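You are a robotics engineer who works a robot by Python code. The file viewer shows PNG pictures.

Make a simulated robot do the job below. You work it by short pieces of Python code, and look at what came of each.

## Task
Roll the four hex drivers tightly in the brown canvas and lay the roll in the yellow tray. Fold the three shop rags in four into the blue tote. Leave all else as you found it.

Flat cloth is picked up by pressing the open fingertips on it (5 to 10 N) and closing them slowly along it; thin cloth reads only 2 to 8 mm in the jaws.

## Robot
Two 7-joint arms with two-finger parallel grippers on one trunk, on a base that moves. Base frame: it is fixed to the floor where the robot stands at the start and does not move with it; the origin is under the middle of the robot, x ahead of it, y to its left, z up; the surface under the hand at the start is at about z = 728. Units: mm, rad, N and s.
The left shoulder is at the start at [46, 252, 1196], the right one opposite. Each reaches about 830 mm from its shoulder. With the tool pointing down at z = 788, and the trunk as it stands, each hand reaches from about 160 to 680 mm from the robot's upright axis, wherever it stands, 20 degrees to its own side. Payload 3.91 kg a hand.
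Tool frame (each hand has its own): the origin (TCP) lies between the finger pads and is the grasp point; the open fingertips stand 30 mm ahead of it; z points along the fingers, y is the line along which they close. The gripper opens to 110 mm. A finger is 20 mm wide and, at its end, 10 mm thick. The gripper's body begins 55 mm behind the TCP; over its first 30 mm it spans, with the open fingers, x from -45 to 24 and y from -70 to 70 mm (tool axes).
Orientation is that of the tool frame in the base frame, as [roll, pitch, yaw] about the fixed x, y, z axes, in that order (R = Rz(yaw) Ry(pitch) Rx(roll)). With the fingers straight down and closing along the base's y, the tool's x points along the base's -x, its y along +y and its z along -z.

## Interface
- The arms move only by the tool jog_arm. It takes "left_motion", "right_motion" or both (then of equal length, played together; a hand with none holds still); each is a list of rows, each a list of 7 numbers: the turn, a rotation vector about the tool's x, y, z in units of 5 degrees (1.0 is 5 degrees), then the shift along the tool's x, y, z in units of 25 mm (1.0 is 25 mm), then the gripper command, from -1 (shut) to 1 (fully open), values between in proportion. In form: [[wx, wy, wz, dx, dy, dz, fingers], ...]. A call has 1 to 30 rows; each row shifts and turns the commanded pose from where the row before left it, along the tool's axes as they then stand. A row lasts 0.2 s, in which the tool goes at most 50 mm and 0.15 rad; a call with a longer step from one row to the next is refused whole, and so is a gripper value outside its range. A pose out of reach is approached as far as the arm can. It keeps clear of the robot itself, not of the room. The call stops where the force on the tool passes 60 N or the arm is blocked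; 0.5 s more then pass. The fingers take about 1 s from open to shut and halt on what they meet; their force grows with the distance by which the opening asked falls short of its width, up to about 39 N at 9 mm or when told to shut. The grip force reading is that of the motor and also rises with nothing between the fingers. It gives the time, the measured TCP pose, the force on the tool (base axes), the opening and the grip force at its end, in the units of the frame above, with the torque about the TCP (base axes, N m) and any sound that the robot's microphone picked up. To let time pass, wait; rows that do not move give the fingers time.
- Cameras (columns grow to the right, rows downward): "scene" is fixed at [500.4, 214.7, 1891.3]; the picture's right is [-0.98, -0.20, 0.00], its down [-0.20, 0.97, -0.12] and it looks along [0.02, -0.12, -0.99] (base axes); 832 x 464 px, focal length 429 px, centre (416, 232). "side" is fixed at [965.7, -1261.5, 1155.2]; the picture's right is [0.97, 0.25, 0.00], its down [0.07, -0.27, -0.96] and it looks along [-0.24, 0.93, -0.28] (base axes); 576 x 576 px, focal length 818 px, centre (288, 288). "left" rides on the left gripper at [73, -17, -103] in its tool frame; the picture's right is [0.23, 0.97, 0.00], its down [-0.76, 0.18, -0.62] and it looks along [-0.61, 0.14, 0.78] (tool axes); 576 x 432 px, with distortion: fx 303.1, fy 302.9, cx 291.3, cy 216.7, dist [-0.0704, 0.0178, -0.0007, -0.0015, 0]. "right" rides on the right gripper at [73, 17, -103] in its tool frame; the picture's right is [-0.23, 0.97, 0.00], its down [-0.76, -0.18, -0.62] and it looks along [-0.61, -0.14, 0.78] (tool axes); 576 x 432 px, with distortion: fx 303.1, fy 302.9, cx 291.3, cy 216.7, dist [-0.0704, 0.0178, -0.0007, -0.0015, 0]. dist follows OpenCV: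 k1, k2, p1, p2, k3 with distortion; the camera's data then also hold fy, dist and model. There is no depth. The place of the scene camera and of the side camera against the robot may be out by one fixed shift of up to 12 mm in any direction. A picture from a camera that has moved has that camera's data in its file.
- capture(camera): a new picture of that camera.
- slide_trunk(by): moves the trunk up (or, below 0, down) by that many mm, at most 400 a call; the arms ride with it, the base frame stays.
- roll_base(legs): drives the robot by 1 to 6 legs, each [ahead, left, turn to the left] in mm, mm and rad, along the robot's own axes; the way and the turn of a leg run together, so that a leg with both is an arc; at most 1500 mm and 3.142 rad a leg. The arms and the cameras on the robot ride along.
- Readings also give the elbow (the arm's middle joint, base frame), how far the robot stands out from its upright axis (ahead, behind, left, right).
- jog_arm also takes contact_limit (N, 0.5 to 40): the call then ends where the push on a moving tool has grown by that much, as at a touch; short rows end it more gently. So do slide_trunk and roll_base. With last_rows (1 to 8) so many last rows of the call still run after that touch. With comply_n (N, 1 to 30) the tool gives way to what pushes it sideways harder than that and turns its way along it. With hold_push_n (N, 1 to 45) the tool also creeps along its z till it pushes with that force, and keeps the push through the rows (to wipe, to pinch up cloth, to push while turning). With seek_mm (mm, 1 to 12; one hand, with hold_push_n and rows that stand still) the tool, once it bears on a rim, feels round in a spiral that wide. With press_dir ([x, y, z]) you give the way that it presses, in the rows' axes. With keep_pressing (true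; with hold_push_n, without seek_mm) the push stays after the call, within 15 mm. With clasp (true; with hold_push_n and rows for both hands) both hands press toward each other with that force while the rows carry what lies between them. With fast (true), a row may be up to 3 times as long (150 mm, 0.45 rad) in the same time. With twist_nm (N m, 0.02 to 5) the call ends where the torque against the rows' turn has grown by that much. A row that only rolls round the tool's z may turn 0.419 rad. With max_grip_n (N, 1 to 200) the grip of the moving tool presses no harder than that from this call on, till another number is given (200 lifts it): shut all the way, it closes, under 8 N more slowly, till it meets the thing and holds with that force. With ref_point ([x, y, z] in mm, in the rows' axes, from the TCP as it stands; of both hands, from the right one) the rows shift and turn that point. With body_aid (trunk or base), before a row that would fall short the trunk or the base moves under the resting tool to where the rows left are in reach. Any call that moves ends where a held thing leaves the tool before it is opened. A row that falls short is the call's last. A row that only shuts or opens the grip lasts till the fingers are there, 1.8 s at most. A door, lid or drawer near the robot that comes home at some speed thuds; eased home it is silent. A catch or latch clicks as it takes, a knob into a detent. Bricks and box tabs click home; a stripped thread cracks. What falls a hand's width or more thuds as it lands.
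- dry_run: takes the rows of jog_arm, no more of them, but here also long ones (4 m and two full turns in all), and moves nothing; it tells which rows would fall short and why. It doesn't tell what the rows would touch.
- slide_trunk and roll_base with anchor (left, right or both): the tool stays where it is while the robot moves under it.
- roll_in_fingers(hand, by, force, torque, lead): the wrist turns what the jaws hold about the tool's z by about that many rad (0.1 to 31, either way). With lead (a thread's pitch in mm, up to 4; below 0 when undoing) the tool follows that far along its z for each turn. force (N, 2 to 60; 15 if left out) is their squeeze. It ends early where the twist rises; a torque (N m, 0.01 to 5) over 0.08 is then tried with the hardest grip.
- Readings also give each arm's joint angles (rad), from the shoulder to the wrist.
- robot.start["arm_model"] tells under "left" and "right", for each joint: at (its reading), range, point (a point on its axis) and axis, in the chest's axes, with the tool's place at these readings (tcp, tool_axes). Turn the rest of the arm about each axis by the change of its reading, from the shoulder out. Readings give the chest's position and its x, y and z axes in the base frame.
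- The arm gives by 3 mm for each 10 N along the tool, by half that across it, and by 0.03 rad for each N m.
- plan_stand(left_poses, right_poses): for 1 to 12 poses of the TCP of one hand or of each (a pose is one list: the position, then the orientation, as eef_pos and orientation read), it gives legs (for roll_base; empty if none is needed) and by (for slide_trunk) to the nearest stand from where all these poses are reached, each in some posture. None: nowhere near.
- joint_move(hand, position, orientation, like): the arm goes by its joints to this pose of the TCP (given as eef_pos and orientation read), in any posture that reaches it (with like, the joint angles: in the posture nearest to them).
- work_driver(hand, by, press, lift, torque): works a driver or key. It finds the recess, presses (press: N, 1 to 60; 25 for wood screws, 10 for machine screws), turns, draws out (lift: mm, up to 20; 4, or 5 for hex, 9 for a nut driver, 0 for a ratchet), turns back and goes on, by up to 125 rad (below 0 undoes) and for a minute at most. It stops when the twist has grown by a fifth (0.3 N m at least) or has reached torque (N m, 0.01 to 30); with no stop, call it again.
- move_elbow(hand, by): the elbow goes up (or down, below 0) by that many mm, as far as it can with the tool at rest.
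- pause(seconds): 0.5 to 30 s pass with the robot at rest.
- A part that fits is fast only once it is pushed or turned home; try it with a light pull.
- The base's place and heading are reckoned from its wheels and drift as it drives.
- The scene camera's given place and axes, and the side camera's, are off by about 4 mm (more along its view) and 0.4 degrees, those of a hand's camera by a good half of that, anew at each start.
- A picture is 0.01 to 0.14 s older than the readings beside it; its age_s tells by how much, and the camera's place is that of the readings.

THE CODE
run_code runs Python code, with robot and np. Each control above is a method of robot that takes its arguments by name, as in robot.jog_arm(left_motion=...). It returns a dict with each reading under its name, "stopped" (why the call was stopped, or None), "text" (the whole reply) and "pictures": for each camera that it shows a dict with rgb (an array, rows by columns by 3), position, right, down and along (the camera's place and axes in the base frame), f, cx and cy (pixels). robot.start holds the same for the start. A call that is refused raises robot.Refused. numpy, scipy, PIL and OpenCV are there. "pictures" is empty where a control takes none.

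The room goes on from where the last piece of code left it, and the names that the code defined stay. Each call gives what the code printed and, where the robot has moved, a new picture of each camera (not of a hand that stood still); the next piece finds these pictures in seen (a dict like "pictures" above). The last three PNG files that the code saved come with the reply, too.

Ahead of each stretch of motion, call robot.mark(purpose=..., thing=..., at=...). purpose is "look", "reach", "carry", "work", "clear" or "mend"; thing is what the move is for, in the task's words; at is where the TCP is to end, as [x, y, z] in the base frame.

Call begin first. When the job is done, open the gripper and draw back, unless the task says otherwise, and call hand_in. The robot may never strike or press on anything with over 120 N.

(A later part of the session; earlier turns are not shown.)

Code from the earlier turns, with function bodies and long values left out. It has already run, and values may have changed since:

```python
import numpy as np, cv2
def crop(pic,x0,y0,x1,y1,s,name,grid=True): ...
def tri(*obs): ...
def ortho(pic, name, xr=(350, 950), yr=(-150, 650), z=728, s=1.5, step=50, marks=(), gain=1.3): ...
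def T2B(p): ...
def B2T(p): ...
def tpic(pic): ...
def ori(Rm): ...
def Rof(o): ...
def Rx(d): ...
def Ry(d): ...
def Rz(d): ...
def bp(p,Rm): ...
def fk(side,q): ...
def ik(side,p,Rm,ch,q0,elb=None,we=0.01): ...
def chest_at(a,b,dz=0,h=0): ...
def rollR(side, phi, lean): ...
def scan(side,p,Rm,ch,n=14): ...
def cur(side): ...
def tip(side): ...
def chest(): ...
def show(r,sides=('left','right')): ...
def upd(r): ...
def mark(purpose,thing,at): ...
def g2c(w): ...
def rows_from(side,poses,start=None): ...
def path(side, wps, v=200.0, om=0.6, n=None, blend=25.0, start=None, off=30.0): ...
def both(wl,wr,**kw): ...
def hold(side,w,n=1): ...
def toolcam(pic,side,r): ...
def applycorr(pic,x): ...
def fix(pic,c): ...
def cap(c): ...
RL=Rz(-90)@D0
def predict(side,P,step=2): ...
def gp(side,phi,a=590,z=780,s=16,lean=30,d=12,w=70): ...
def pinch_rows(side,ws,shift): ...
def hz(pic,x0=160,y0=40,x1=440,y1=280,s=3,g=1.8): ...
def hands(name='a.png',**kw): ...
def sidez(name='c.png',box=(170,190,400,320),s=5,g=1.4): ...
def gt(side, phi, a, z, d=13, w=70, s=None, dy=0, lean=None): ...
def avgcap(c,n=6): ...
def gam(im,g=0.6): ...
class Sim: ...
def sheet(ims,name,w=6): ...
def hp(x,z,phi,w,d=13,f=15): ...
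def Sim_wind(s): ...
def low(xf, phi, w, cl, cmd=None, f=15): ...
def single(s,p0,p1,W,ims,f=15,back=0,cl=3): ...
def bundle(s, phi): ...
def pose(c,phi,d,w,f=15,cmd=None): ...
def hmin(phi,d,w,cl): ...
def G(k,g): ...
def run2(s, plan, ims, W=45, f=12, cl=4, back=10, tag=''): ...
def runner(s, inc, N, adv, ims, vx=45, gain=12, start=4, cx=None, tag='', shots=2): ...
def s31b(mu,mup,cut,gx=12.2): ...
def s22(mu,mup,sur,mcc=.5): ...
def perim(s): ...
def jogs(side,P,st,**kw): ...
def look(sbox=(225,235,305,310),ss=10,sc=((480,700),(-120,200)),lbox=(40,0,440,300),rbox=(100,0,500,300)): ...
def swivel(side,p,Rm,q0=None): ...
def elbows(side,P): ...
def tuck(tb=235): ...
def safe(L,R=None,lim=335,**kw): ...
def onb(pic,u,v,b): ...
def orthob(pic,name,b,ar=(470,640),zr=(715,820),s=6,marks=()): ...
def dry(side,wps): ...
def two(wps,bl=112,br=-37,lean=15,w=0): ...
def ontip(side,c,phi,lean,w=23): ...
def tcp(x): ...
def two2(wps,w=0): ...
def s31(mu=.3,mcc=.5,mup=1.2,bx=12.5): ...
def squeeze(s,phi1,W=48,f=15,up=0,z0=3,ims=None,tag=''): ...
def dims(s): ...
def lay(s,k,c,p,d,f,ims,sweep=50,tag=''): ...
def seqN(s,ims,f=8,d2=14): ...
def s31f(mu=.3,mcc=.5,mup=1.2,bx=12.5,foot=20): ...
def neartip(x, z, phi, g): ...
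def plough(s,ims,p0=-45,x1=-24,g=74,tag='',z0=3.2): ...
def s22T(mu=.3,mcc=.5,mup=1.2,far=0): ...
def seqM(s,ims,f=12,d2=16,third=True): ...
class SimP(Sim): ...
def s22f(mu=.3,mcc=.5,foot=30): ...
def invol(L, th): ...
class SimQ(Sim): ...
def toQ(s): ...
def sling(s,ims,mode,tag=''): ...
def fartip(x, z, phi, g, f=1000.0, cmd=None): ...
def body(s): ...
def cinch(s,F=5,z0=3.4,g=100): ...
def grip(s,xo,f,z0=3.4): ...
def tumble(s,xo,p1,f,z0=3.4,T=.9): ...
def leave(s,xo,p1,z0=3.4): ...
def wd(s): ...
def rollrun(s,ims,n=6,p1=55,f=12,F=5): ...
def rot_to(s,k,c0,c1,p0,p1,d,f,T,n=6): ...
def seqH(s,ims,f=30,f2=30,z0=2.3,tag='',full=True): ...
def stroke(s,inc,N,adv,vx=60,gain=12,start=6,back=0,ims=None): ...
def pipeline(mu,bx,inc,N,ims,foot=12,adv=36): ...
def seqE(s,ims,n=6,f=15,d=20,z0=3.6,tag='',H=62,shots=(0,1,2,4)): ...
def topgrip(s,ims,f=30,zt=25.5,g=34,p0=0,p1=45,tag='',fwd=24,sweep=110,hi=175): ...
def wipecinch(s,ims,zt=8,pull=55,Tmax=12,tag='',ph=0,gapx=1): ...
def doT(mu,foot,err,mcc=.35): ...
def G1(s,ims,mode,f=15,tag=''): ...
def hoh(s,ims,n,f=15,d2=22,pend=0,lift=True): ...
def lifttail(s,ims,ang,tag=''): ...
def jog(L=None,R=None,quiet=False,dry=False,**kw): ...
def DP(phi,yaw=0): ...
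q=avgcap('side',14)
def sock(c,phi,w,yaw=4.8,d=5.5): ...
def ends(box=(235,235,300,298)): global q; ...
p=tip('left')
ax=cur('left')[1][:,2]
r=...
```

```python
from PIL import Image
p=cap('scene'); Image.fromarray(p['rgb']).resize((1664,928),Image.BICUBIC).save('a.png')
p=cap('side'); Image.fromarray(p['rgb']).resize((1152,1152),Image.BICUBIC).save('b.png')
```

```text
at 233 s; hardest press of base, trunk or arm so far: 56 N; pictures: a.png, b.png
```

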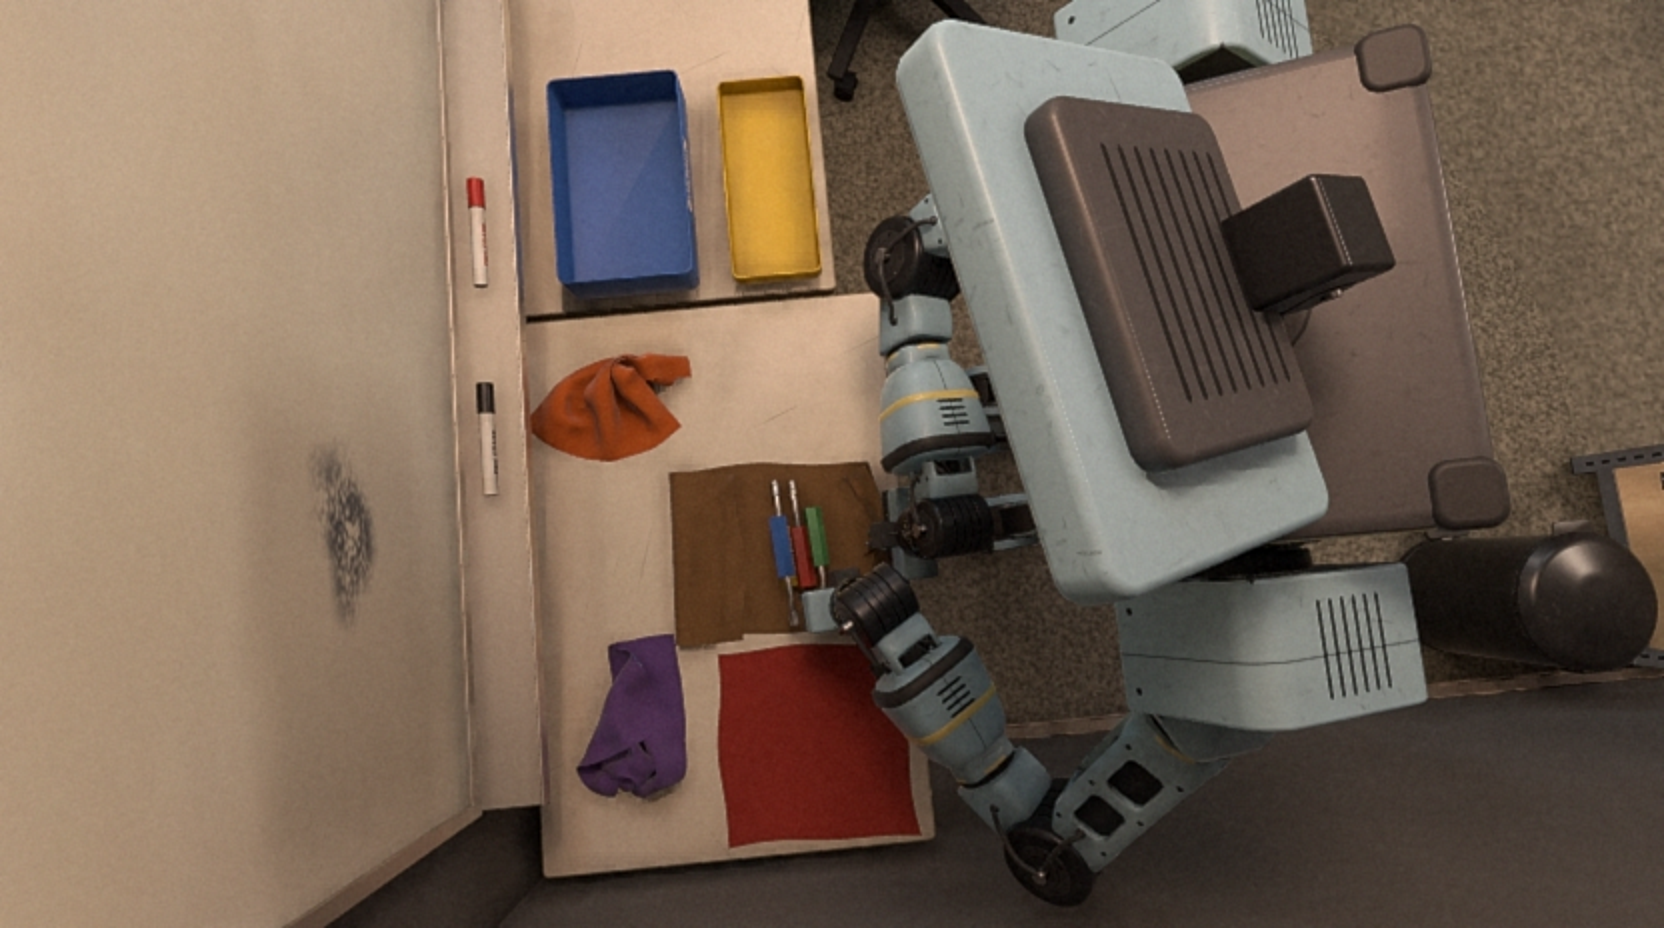

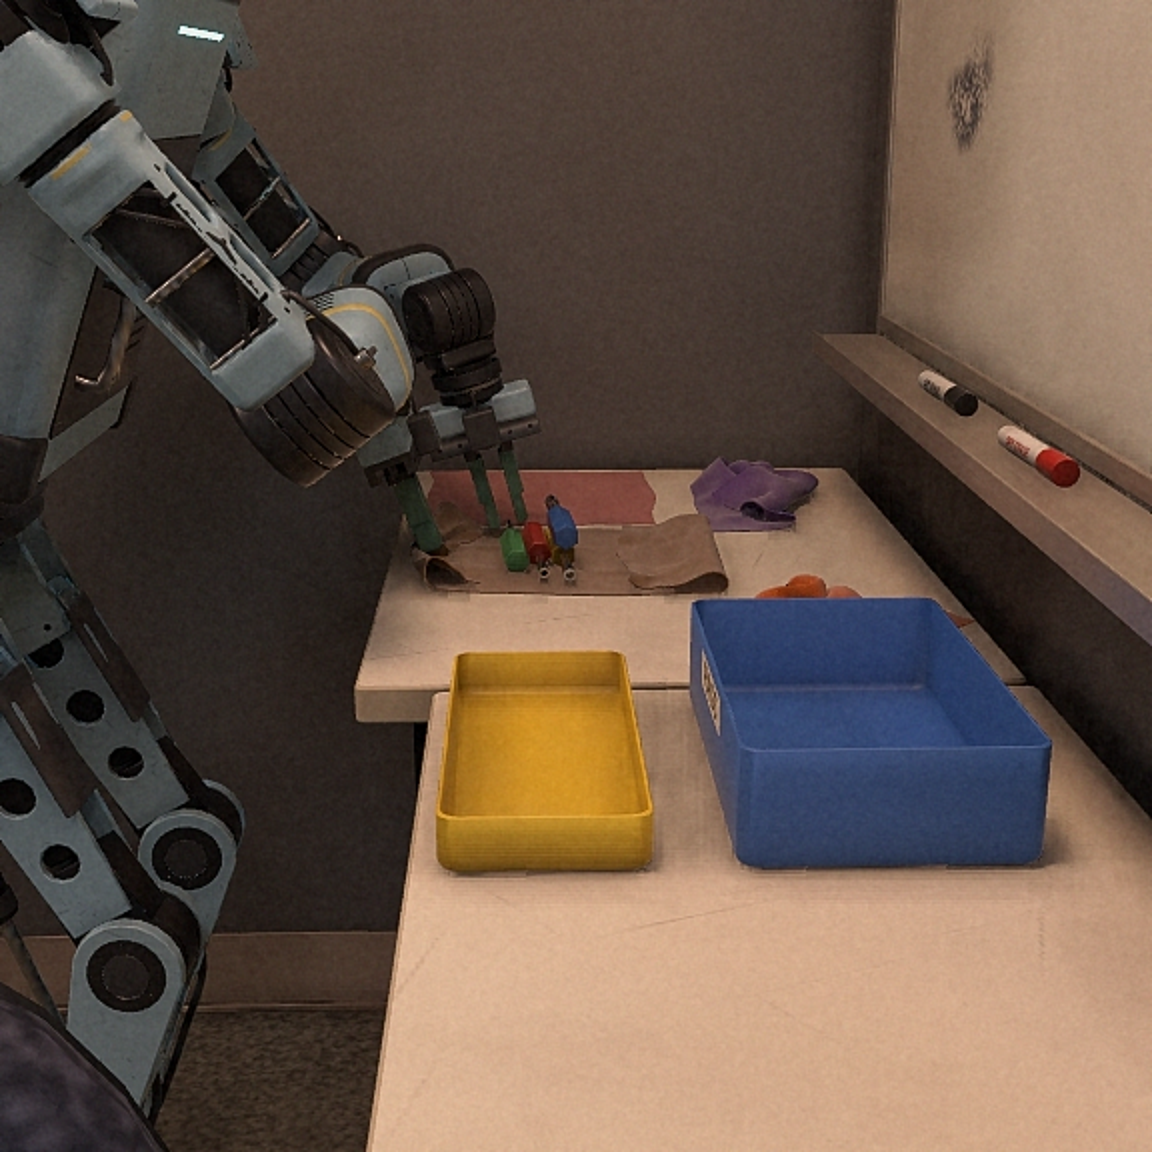

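```python
w=sock((551.6,119,745),-15,17,d=5); print(w)
P=path('left',[w],v=40); print(type(P),len(P)); print(P[-1] if not isinstance(P,tuple) else P)
print(elbows('left',P))
print(path.__doc__, jog.__doc__, hold('left',0,1))
```

```text
(array([552.88955665, 119.1082871 , 740.17037087]), array([[-8.36778433e-02,  9.62538188e-01,  2.57911330e-01],
       [ 9.96492859e-01,  8.08265900e-02,  2.16574195e-02],
       [-5.74693726e-17,  2.58819045e-01, -9.65925826e-01]]), 17)
<class 'list'> 1
(array([545.15221674, 118.45856451, 769.14814566]), array([[-8.36778433e-02,  9.62538188e-01,  2.57911330e-01],
       [ 9.96492859e-01,  8.08265900e-02,  2.16574195e-02],
       [-1.38777878e-16,  2.58819045e-01, -9.65925826e-01]]), 17.0)
[[324.94959064 371.0193644  961.1648388 ]]
None None [(array([544.67919221, 118.55883593, 776.6       ]), array([[-0.07986584,  0.96366265,  0.25490339],
       [ 0.99680562,  0.07721037,  0.02042331],
       [ 0.        ,  0.25572025, -0.96675082]]), 0)]
at 233 s; hardest press of base, trunk or arm so far: 56 N; pictures: none, as the robot has not moved
```

```python
mark('reach','green hex driver',(545,118.5,769))
P=path('left',[w],v=40,n=2)
P=P+[(P[-1][0],P[-1][1],0)]
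r=jog(L=P)
look()
```

```text
t 234.2 stopped: None
  left tip [553.2 119.4 740. ] z [ 0.25  0.02 -0.97] w 7.0 gf 38.8 F [-0.   0.3  0. ] elb [326. 370. 961.] q [ 0.73  0.75 -0.99  2.08  0.49 -1.51 -0.44]
at 234 s; hardest press of base, trunk or arm so far: 56 N; pictures: scene, left, side, a.png, b.png, c.png
```

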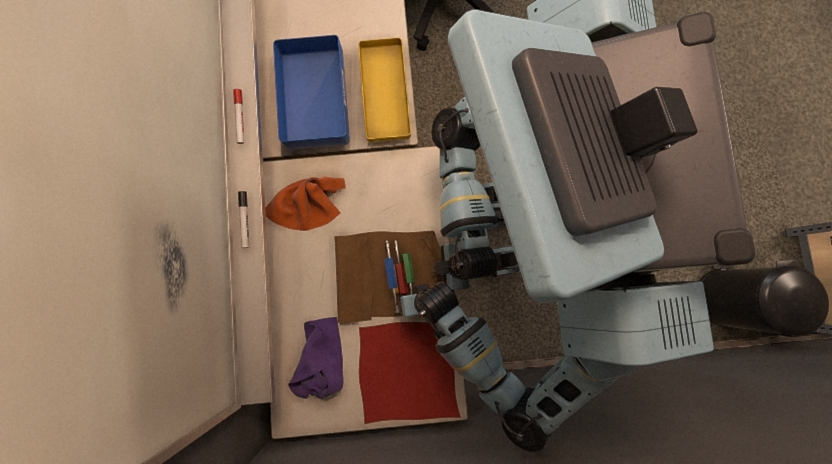

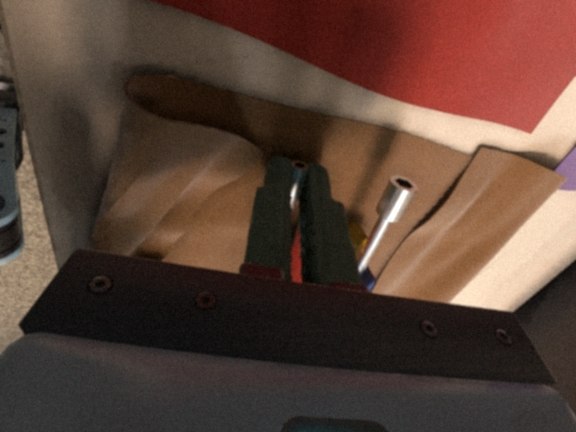

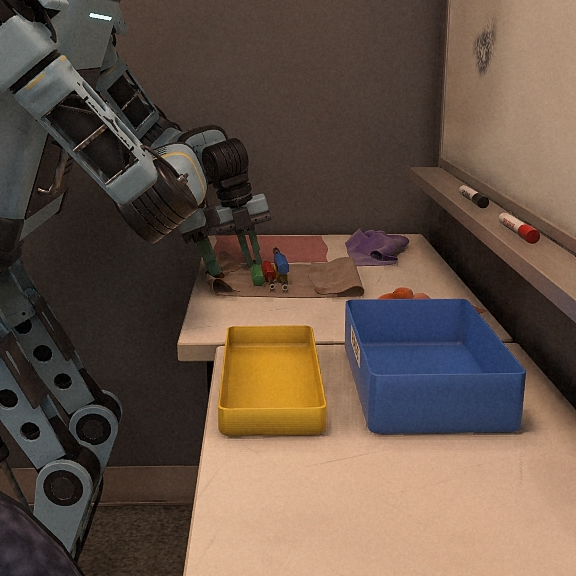

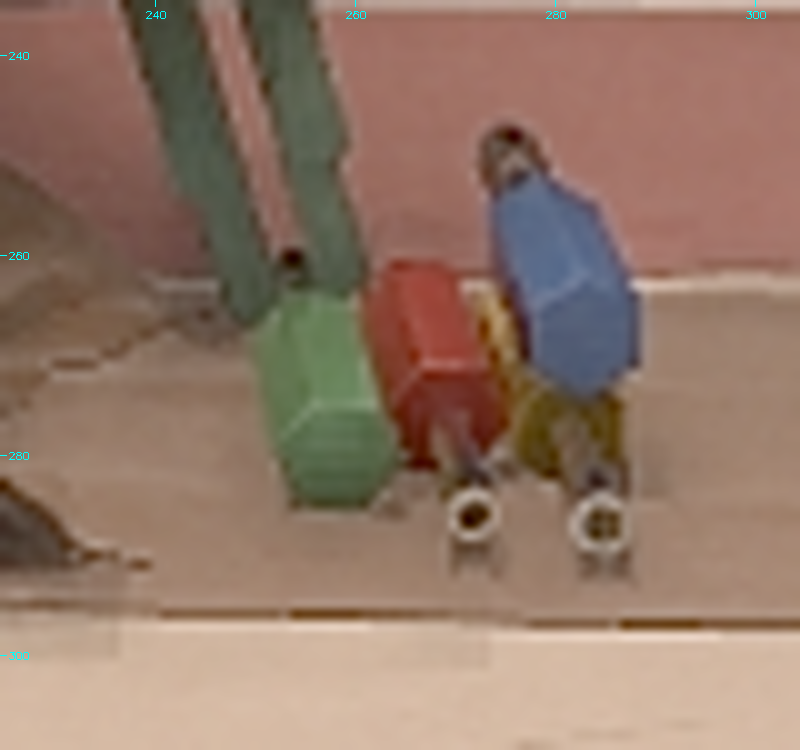

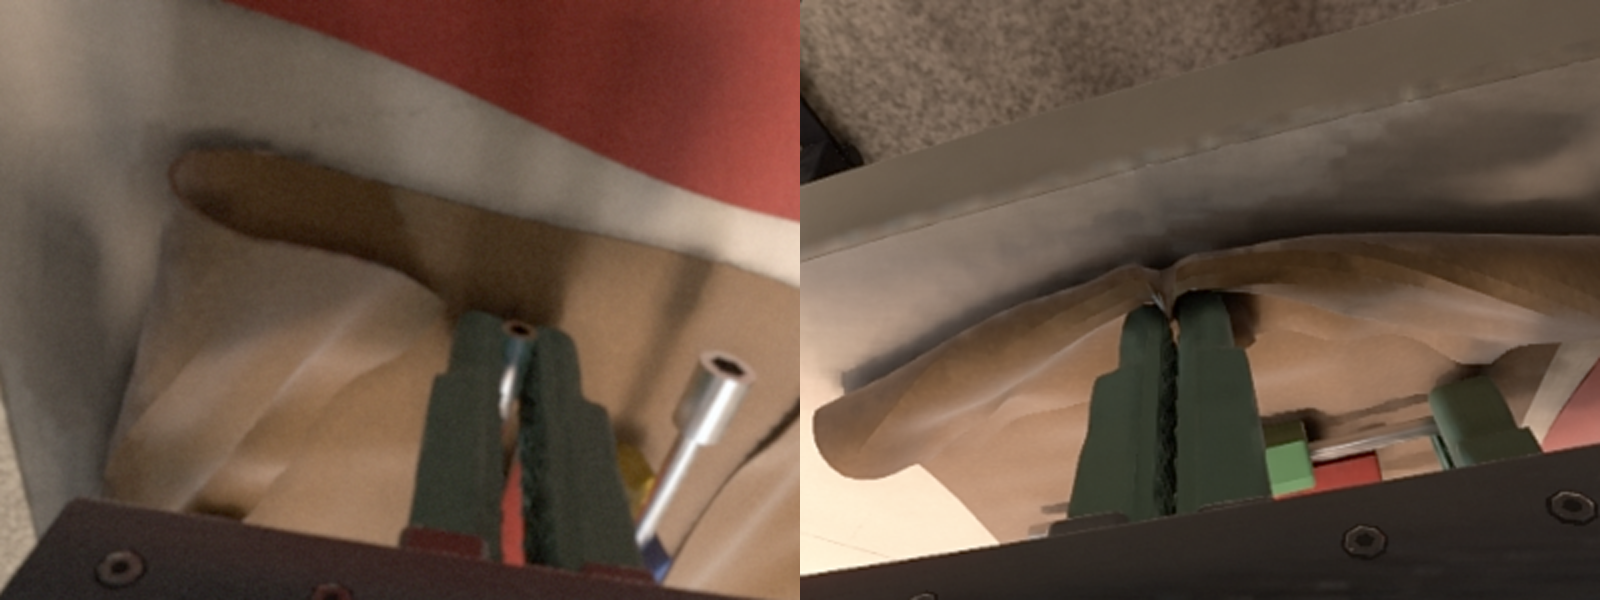

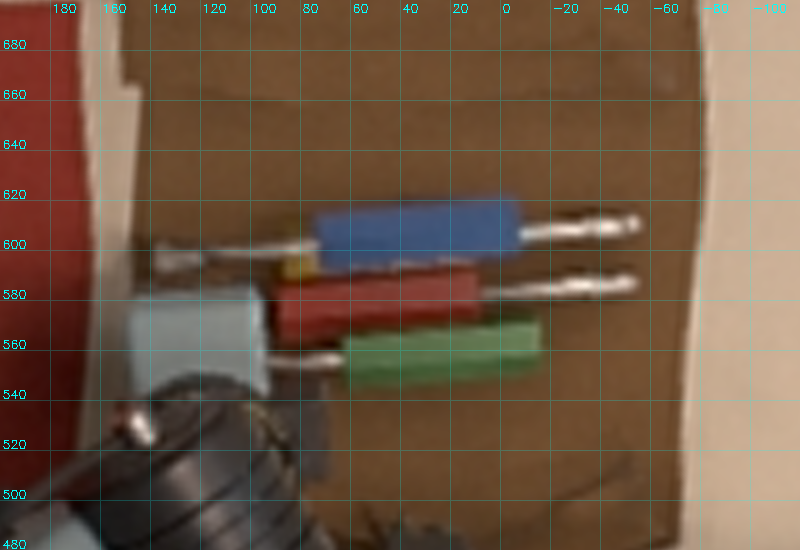

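```python
mark('carry','green hex driver',(565,126,800))
P=path('left',[sock((550.5,119,758),-13,0,d=5),sock((556,124,776),15,0,d=5)],v=50,om=0.5,blend=6)
print(len(P),elbows('left',P))
r=jog(L=P)
look()
```

```text
8 [[327.13878197 370.81532457 962.05507619]
 [330.55551872 371.39658755 964.27180679]
 [340.88259531 367.25741417 966.01296666]
 [350.96801431 362.13374822 967.29624911]
 [360.92480515 356.20497304 968.37473657]
 [370.75877844 349.54232224 969.35483224]
 [380.46765977 342.20833929 970.3325656 ]
 [385.28708494 338.32149958 970.86986744]]
t 236.1 stopped: None
  left tip [555.  123.6 771.6] z [-0.25 -0.02 -0.97] w 7.0 gf 39.0 F [-0.1  0.3 -1.1] elb [388. 342. 977.] q [ 0.96  0.64 -0.92  1.77  1.07 -1.81 -0.62]
at 236 s; hardest press of base, trunk or arm so far: 56 N; pictures: scene, left, side, a.png, b.png, c.png
```

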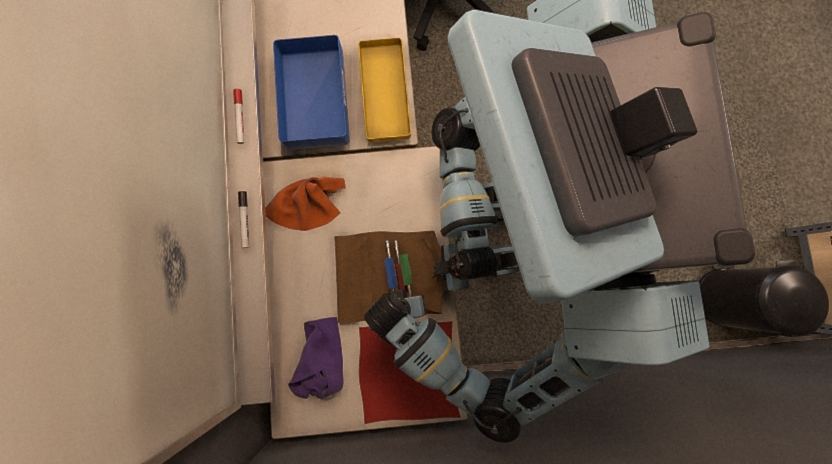

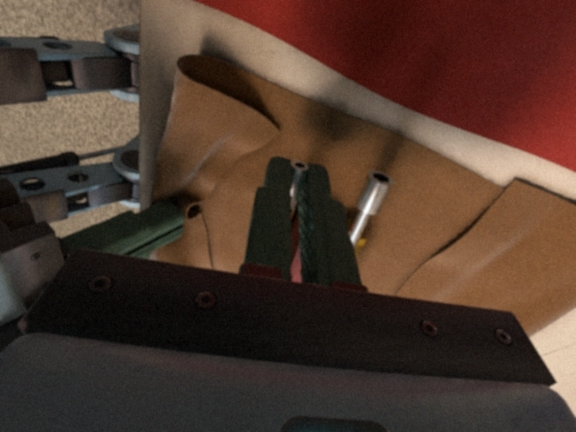

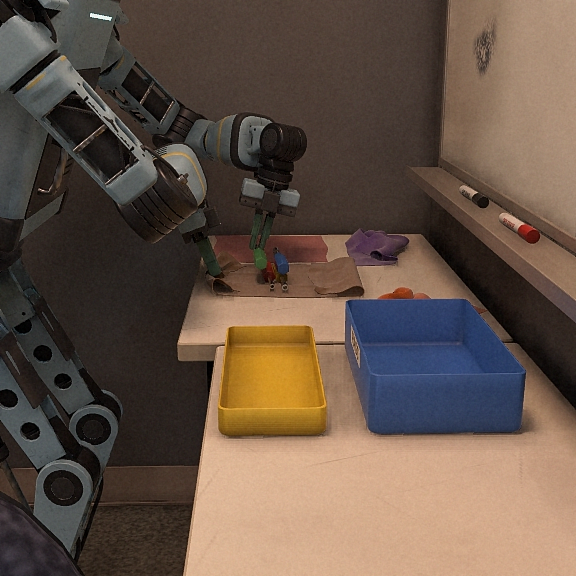

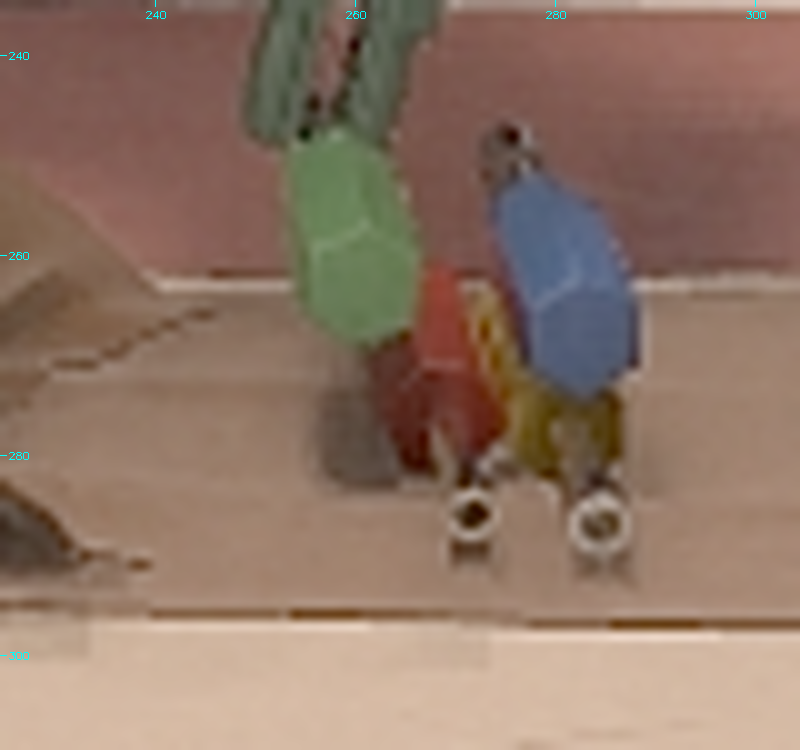

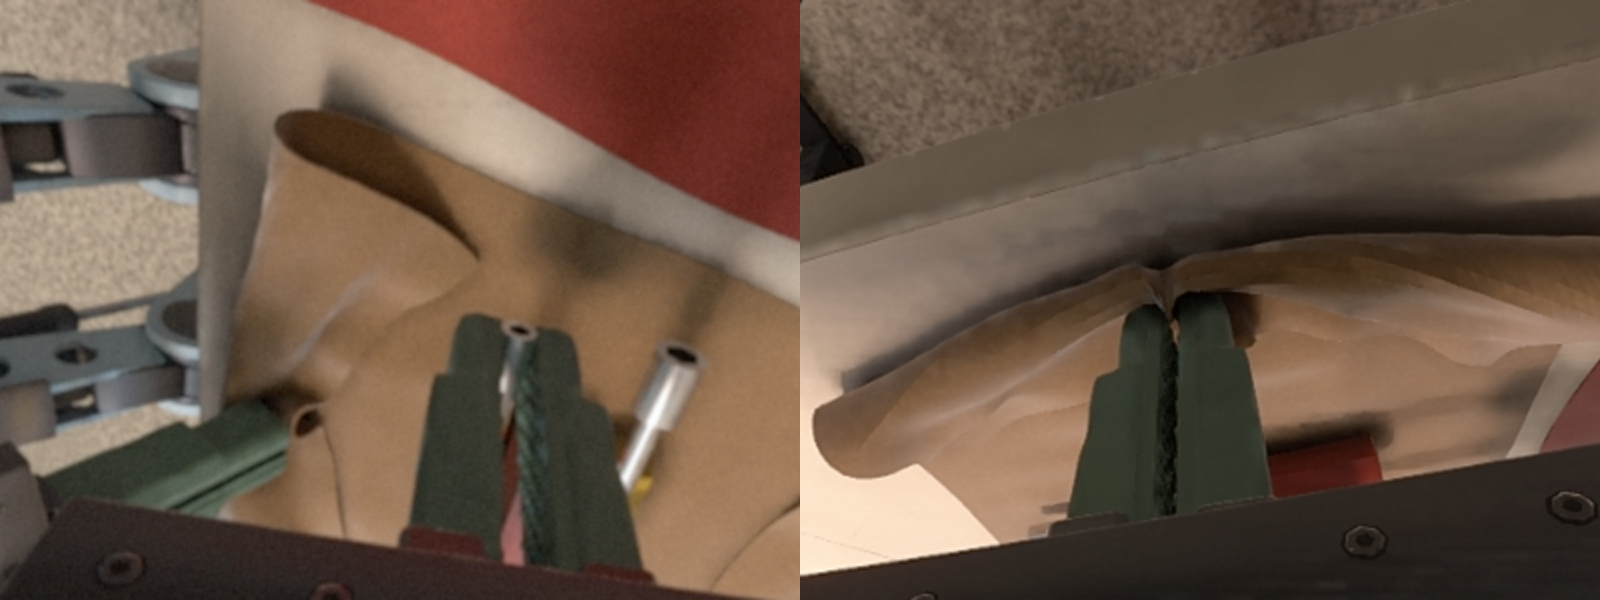

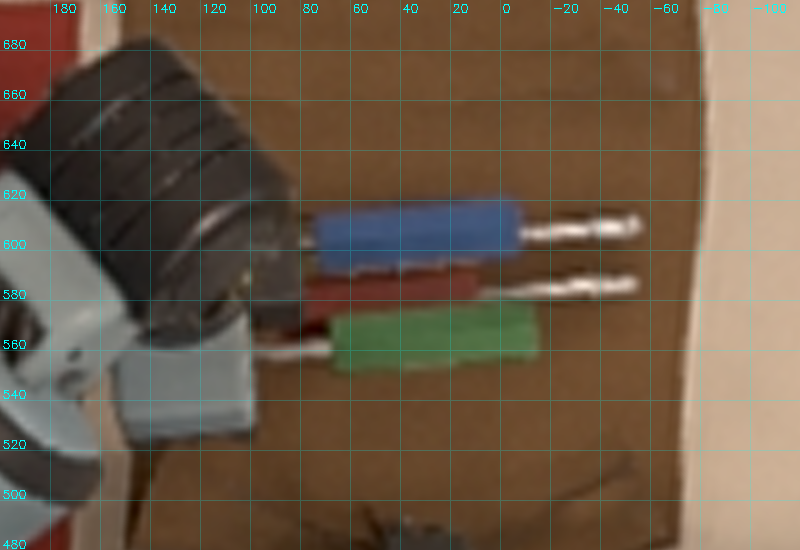

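```python
out=ends()
print(type(out))
im=avgcap('side',10)
print(type(im))
```

```text
<class 'NoneType'>
<class 'dict'>
at 236 s; hardest press of base, trunk or arm so far: 56 N; pictures: a.png, c.png
```

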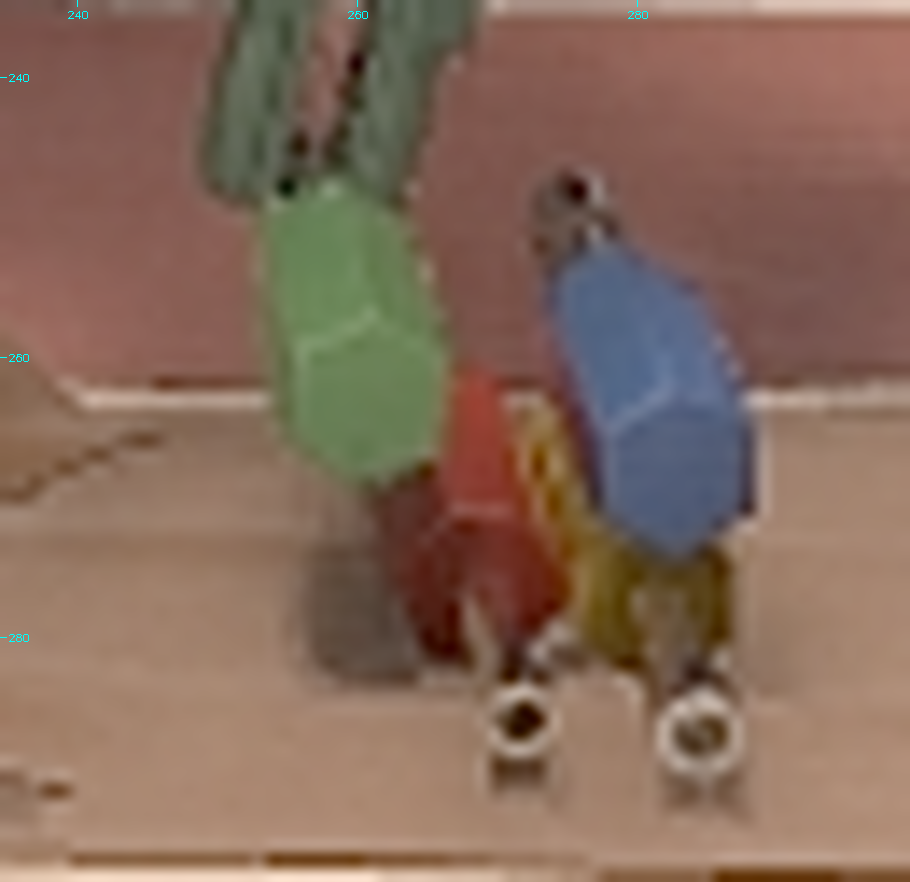

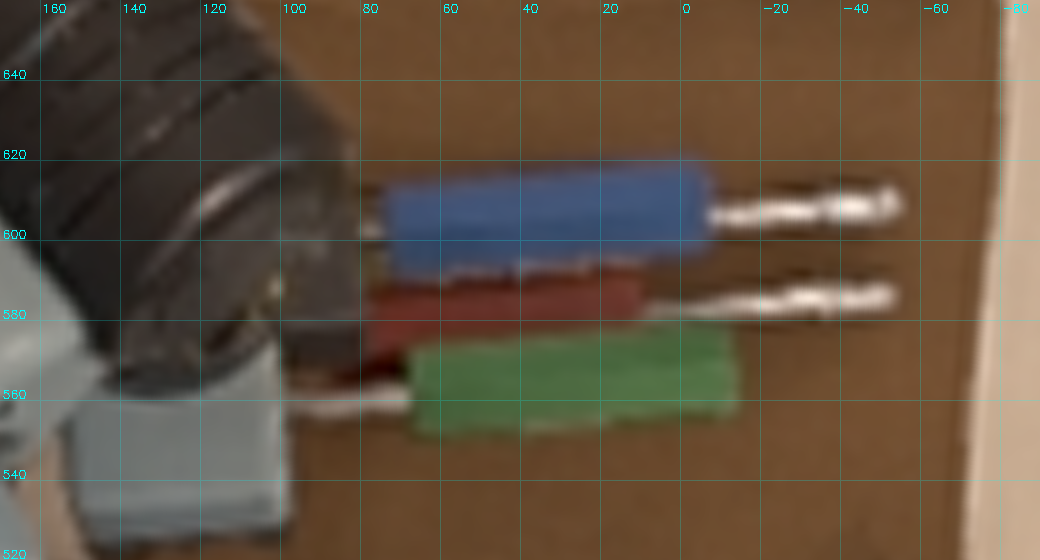

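```python
ps=avgcap('side',10)
for nm,(u,v,b) in dict(green=(261.0,262.8,-12),blue=(283.0,268.0,-7),red=(269.0,276.6,8),yellow=(281.6,277.3,7),redsock=(271.6,286.0,-54),ysock=(284.4,286.8,-55)).items():
    try: print(nm, np.round(onb(ps,u,v,b),1))
    except Exception as e: print(nm,e)
```

```text
green [562.6 -12.  772.6]
blue [603.4  -7.  761. ]
red [577.2   8.  740.4]
yellow [601.    7.  739.1]
redsock [582.  -54.  739.9]
ysock [605.2 -55.  738.6]
at 236 s; hardest press of base, trunk or arm so far: 56 N; pictures: none, as the robot has not moved
```

```python
mark('carry','green hex driver',(577,129,791))
P=path('left',[sock((570.6,129,771),15,0,d=5)],v=40,blend=6)
r=jog(L=P,quiet=True)
P=path('left',[sock((570.6,129,764.5),15,0,d=5)],v=8,n=5)
r=jog(L=P,contact_limit=1.5)
ends()
```

```text
t 238.5 stopped: stopped in row 4 (left hand): the force on the tool changed by as much as was asked; the commanded pose now lies on the row's line, as far along as the tool got
  left tip [569.3 128.6 762.9] z [-0.25 -0.02 -0.97] w 6.8 gf 38.8 F [ 0.5  0.5 -0.9] elb [394. 337. 977.] q [ 0.98  0.63 -0.92  1.7   1.06 -1.79 -0.66]
at 239 s; hardest press of base, trunk or arm so far: 56 N; pictures: scene, left, side, a.png, c.png
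```

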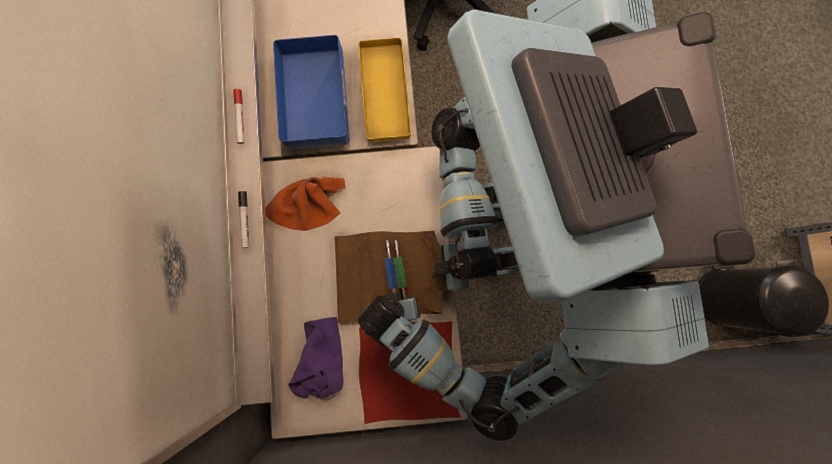

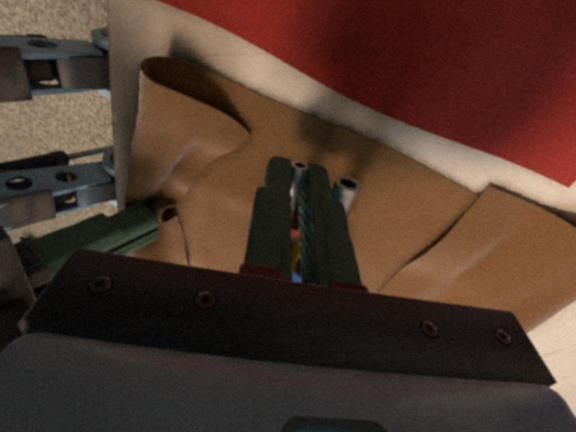

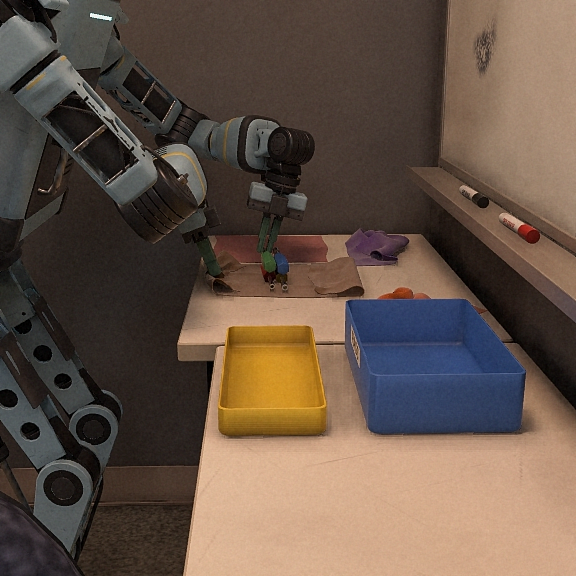

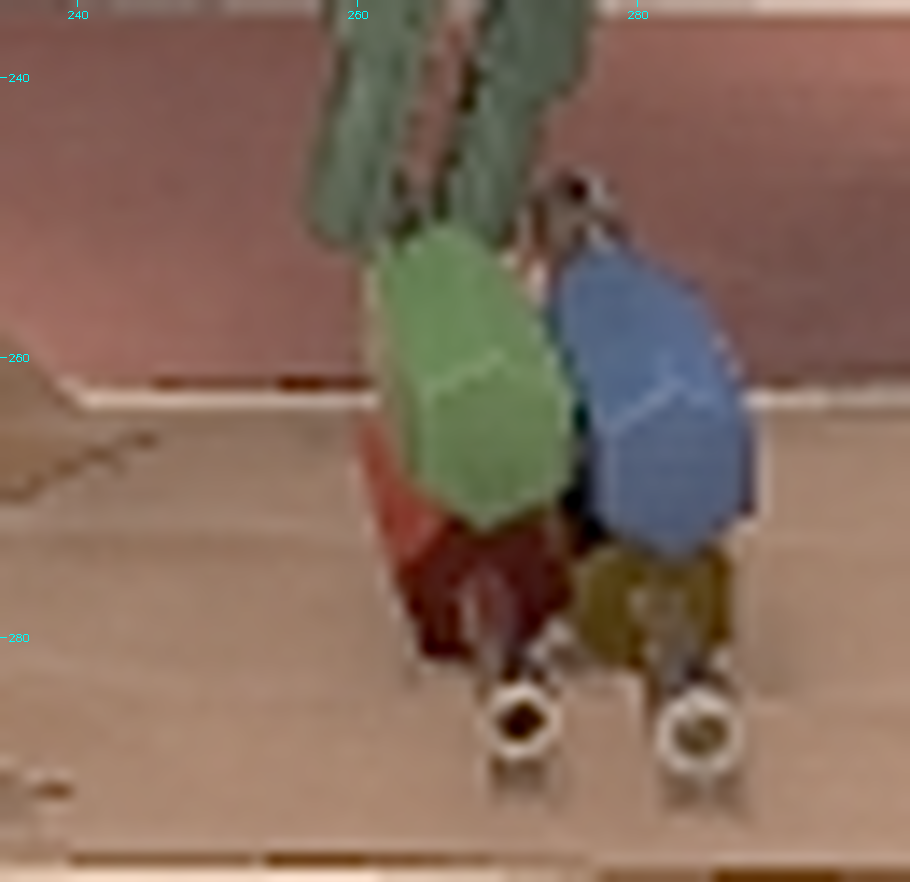

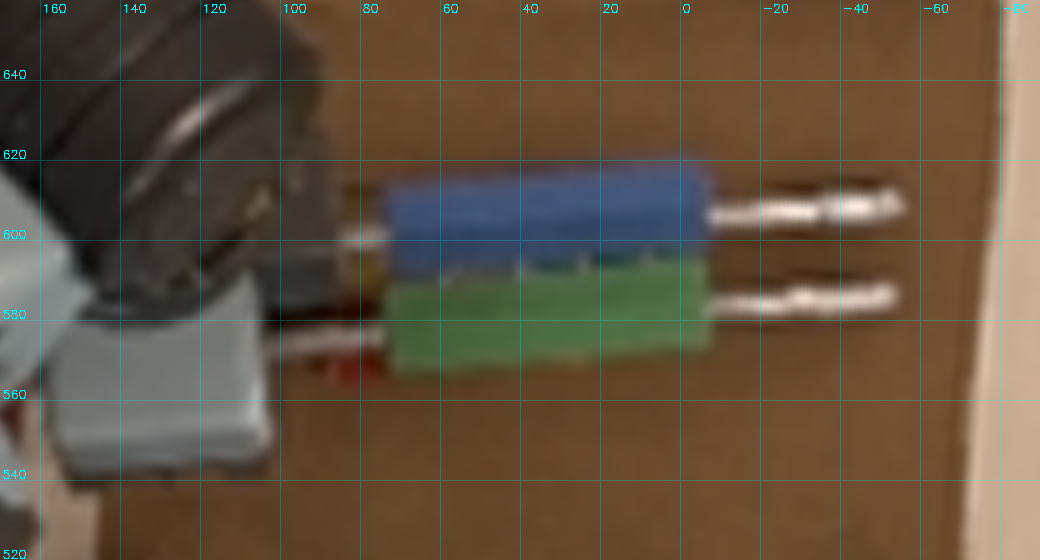

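```python
mark('work','green hex driver on the red one',(570,128.5,788.5))
P=path('left',[sock((570.3,129,766.2),15,0,d=5)],v=8,n=1)
P+=[(p,R,0) for p,R,w_ in path('left',[sock((563.5,129,764.8),15,0,d=5)],v=8,n=4,start=(P[-1][0],P[-1][1]))]
print([np.round(p+30*R[:,2],1) for p,R,_ in P])
r=jog(L=P)
ends()
```

```text
[array([569. , 128.9, 761.4]), array([567.9, 128.9, 761.1]), array([565.6, 128.9, 760.7]), array([563.3, 128.9, 760.2]), array([562.2, 128.9, 760. ])]
t 239.8 stopped: None
  left tip [561.5 129.1 761. ] z [-0.26 -0.02 -0.96] w 6.8 gf 38.7 F [0.1 0.2 0.3] elb [389. 341. 976.] q [ 0.96  0.64 -0.92  1.72  1.06 -1.79 -0.65]
at 240 s; hardest press of base, trunk or arm so far: 56 N; pictures: scene, left, side, a.png, c.png
```

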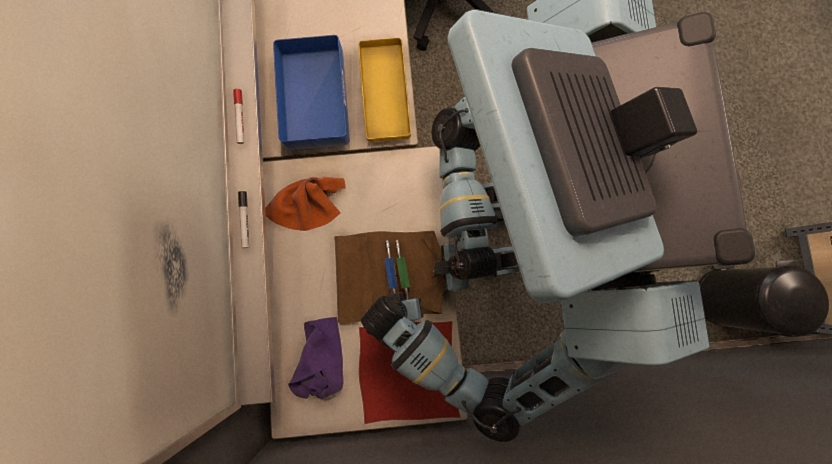

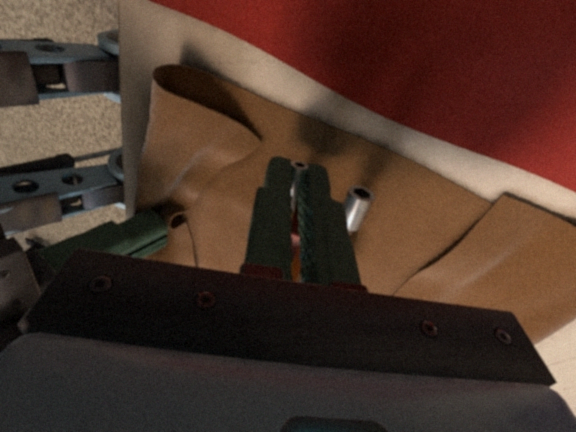

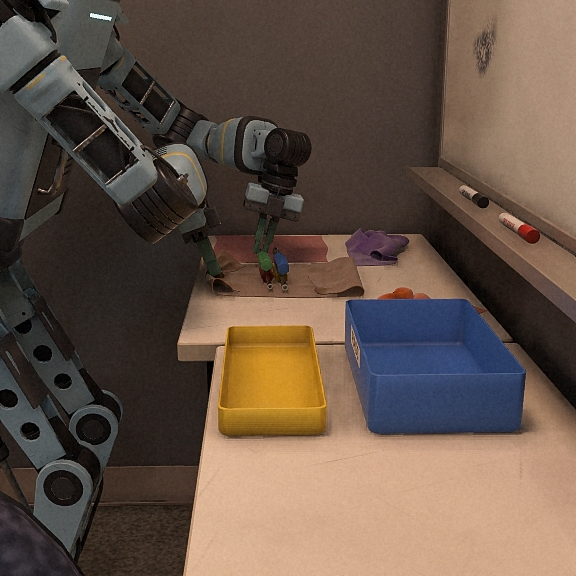

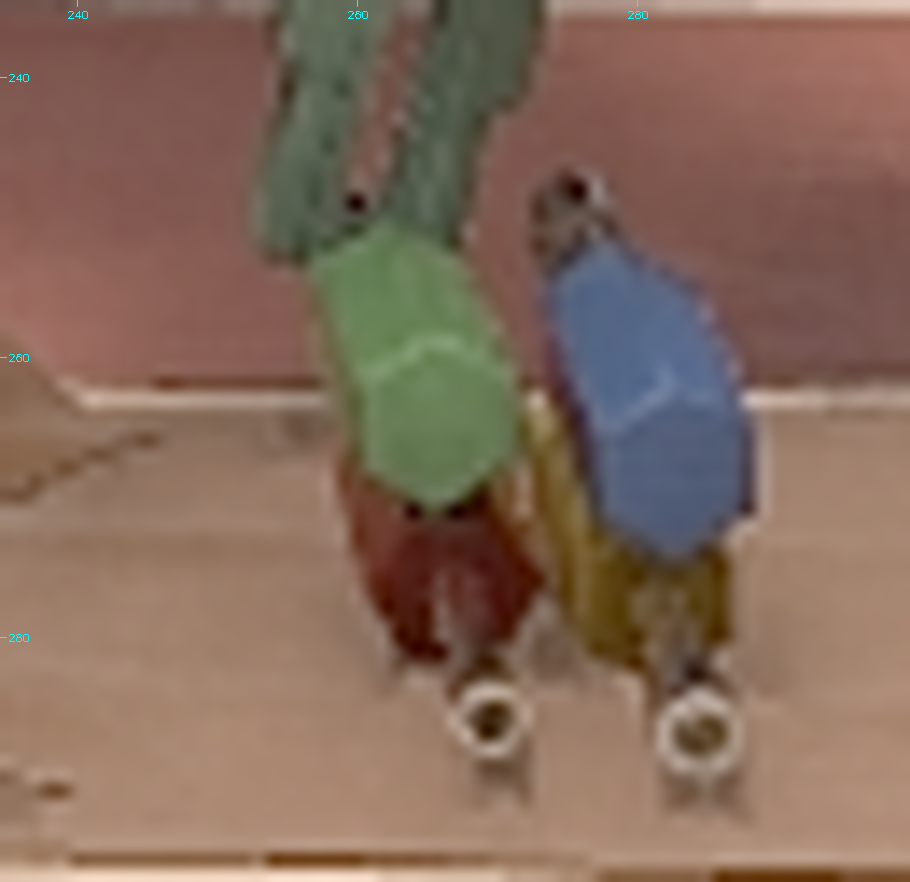

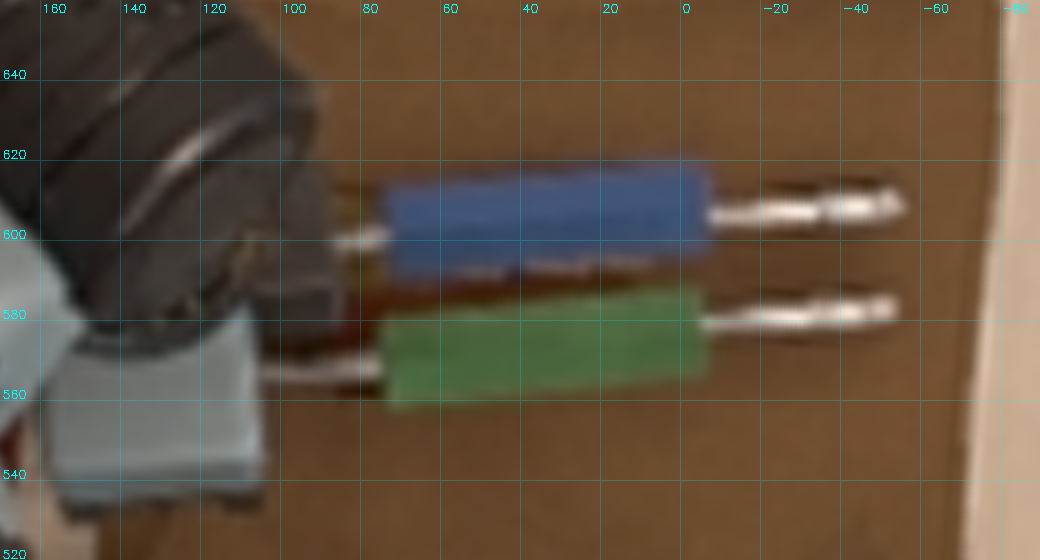

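```python
mark('carry','green hex driver',(574,129,792))
P=path('left',[sock((563.5,129,767.6),15,0,d=5),sock((567,129,767.6),15,0,d=5)],v=12,n=3,blend=1)
r=jog(L=P)
ends()
```

```text
t 240.9 stopped: None
  left tip [566.3 129.  762.2] z [-0.26 -0.02 -0.96] w 6.5 gf 39.4 F [ 0.5  0.9 -0.9] elb [392. 338. 977.] q [ 0.97  0.63 -0.92  1.7   1.06 -1.8  -0.66]
at 241 s; hardest press of base, trunk or arm so far: 56 N; pictures: scene, left, side, a.png, c.png
```

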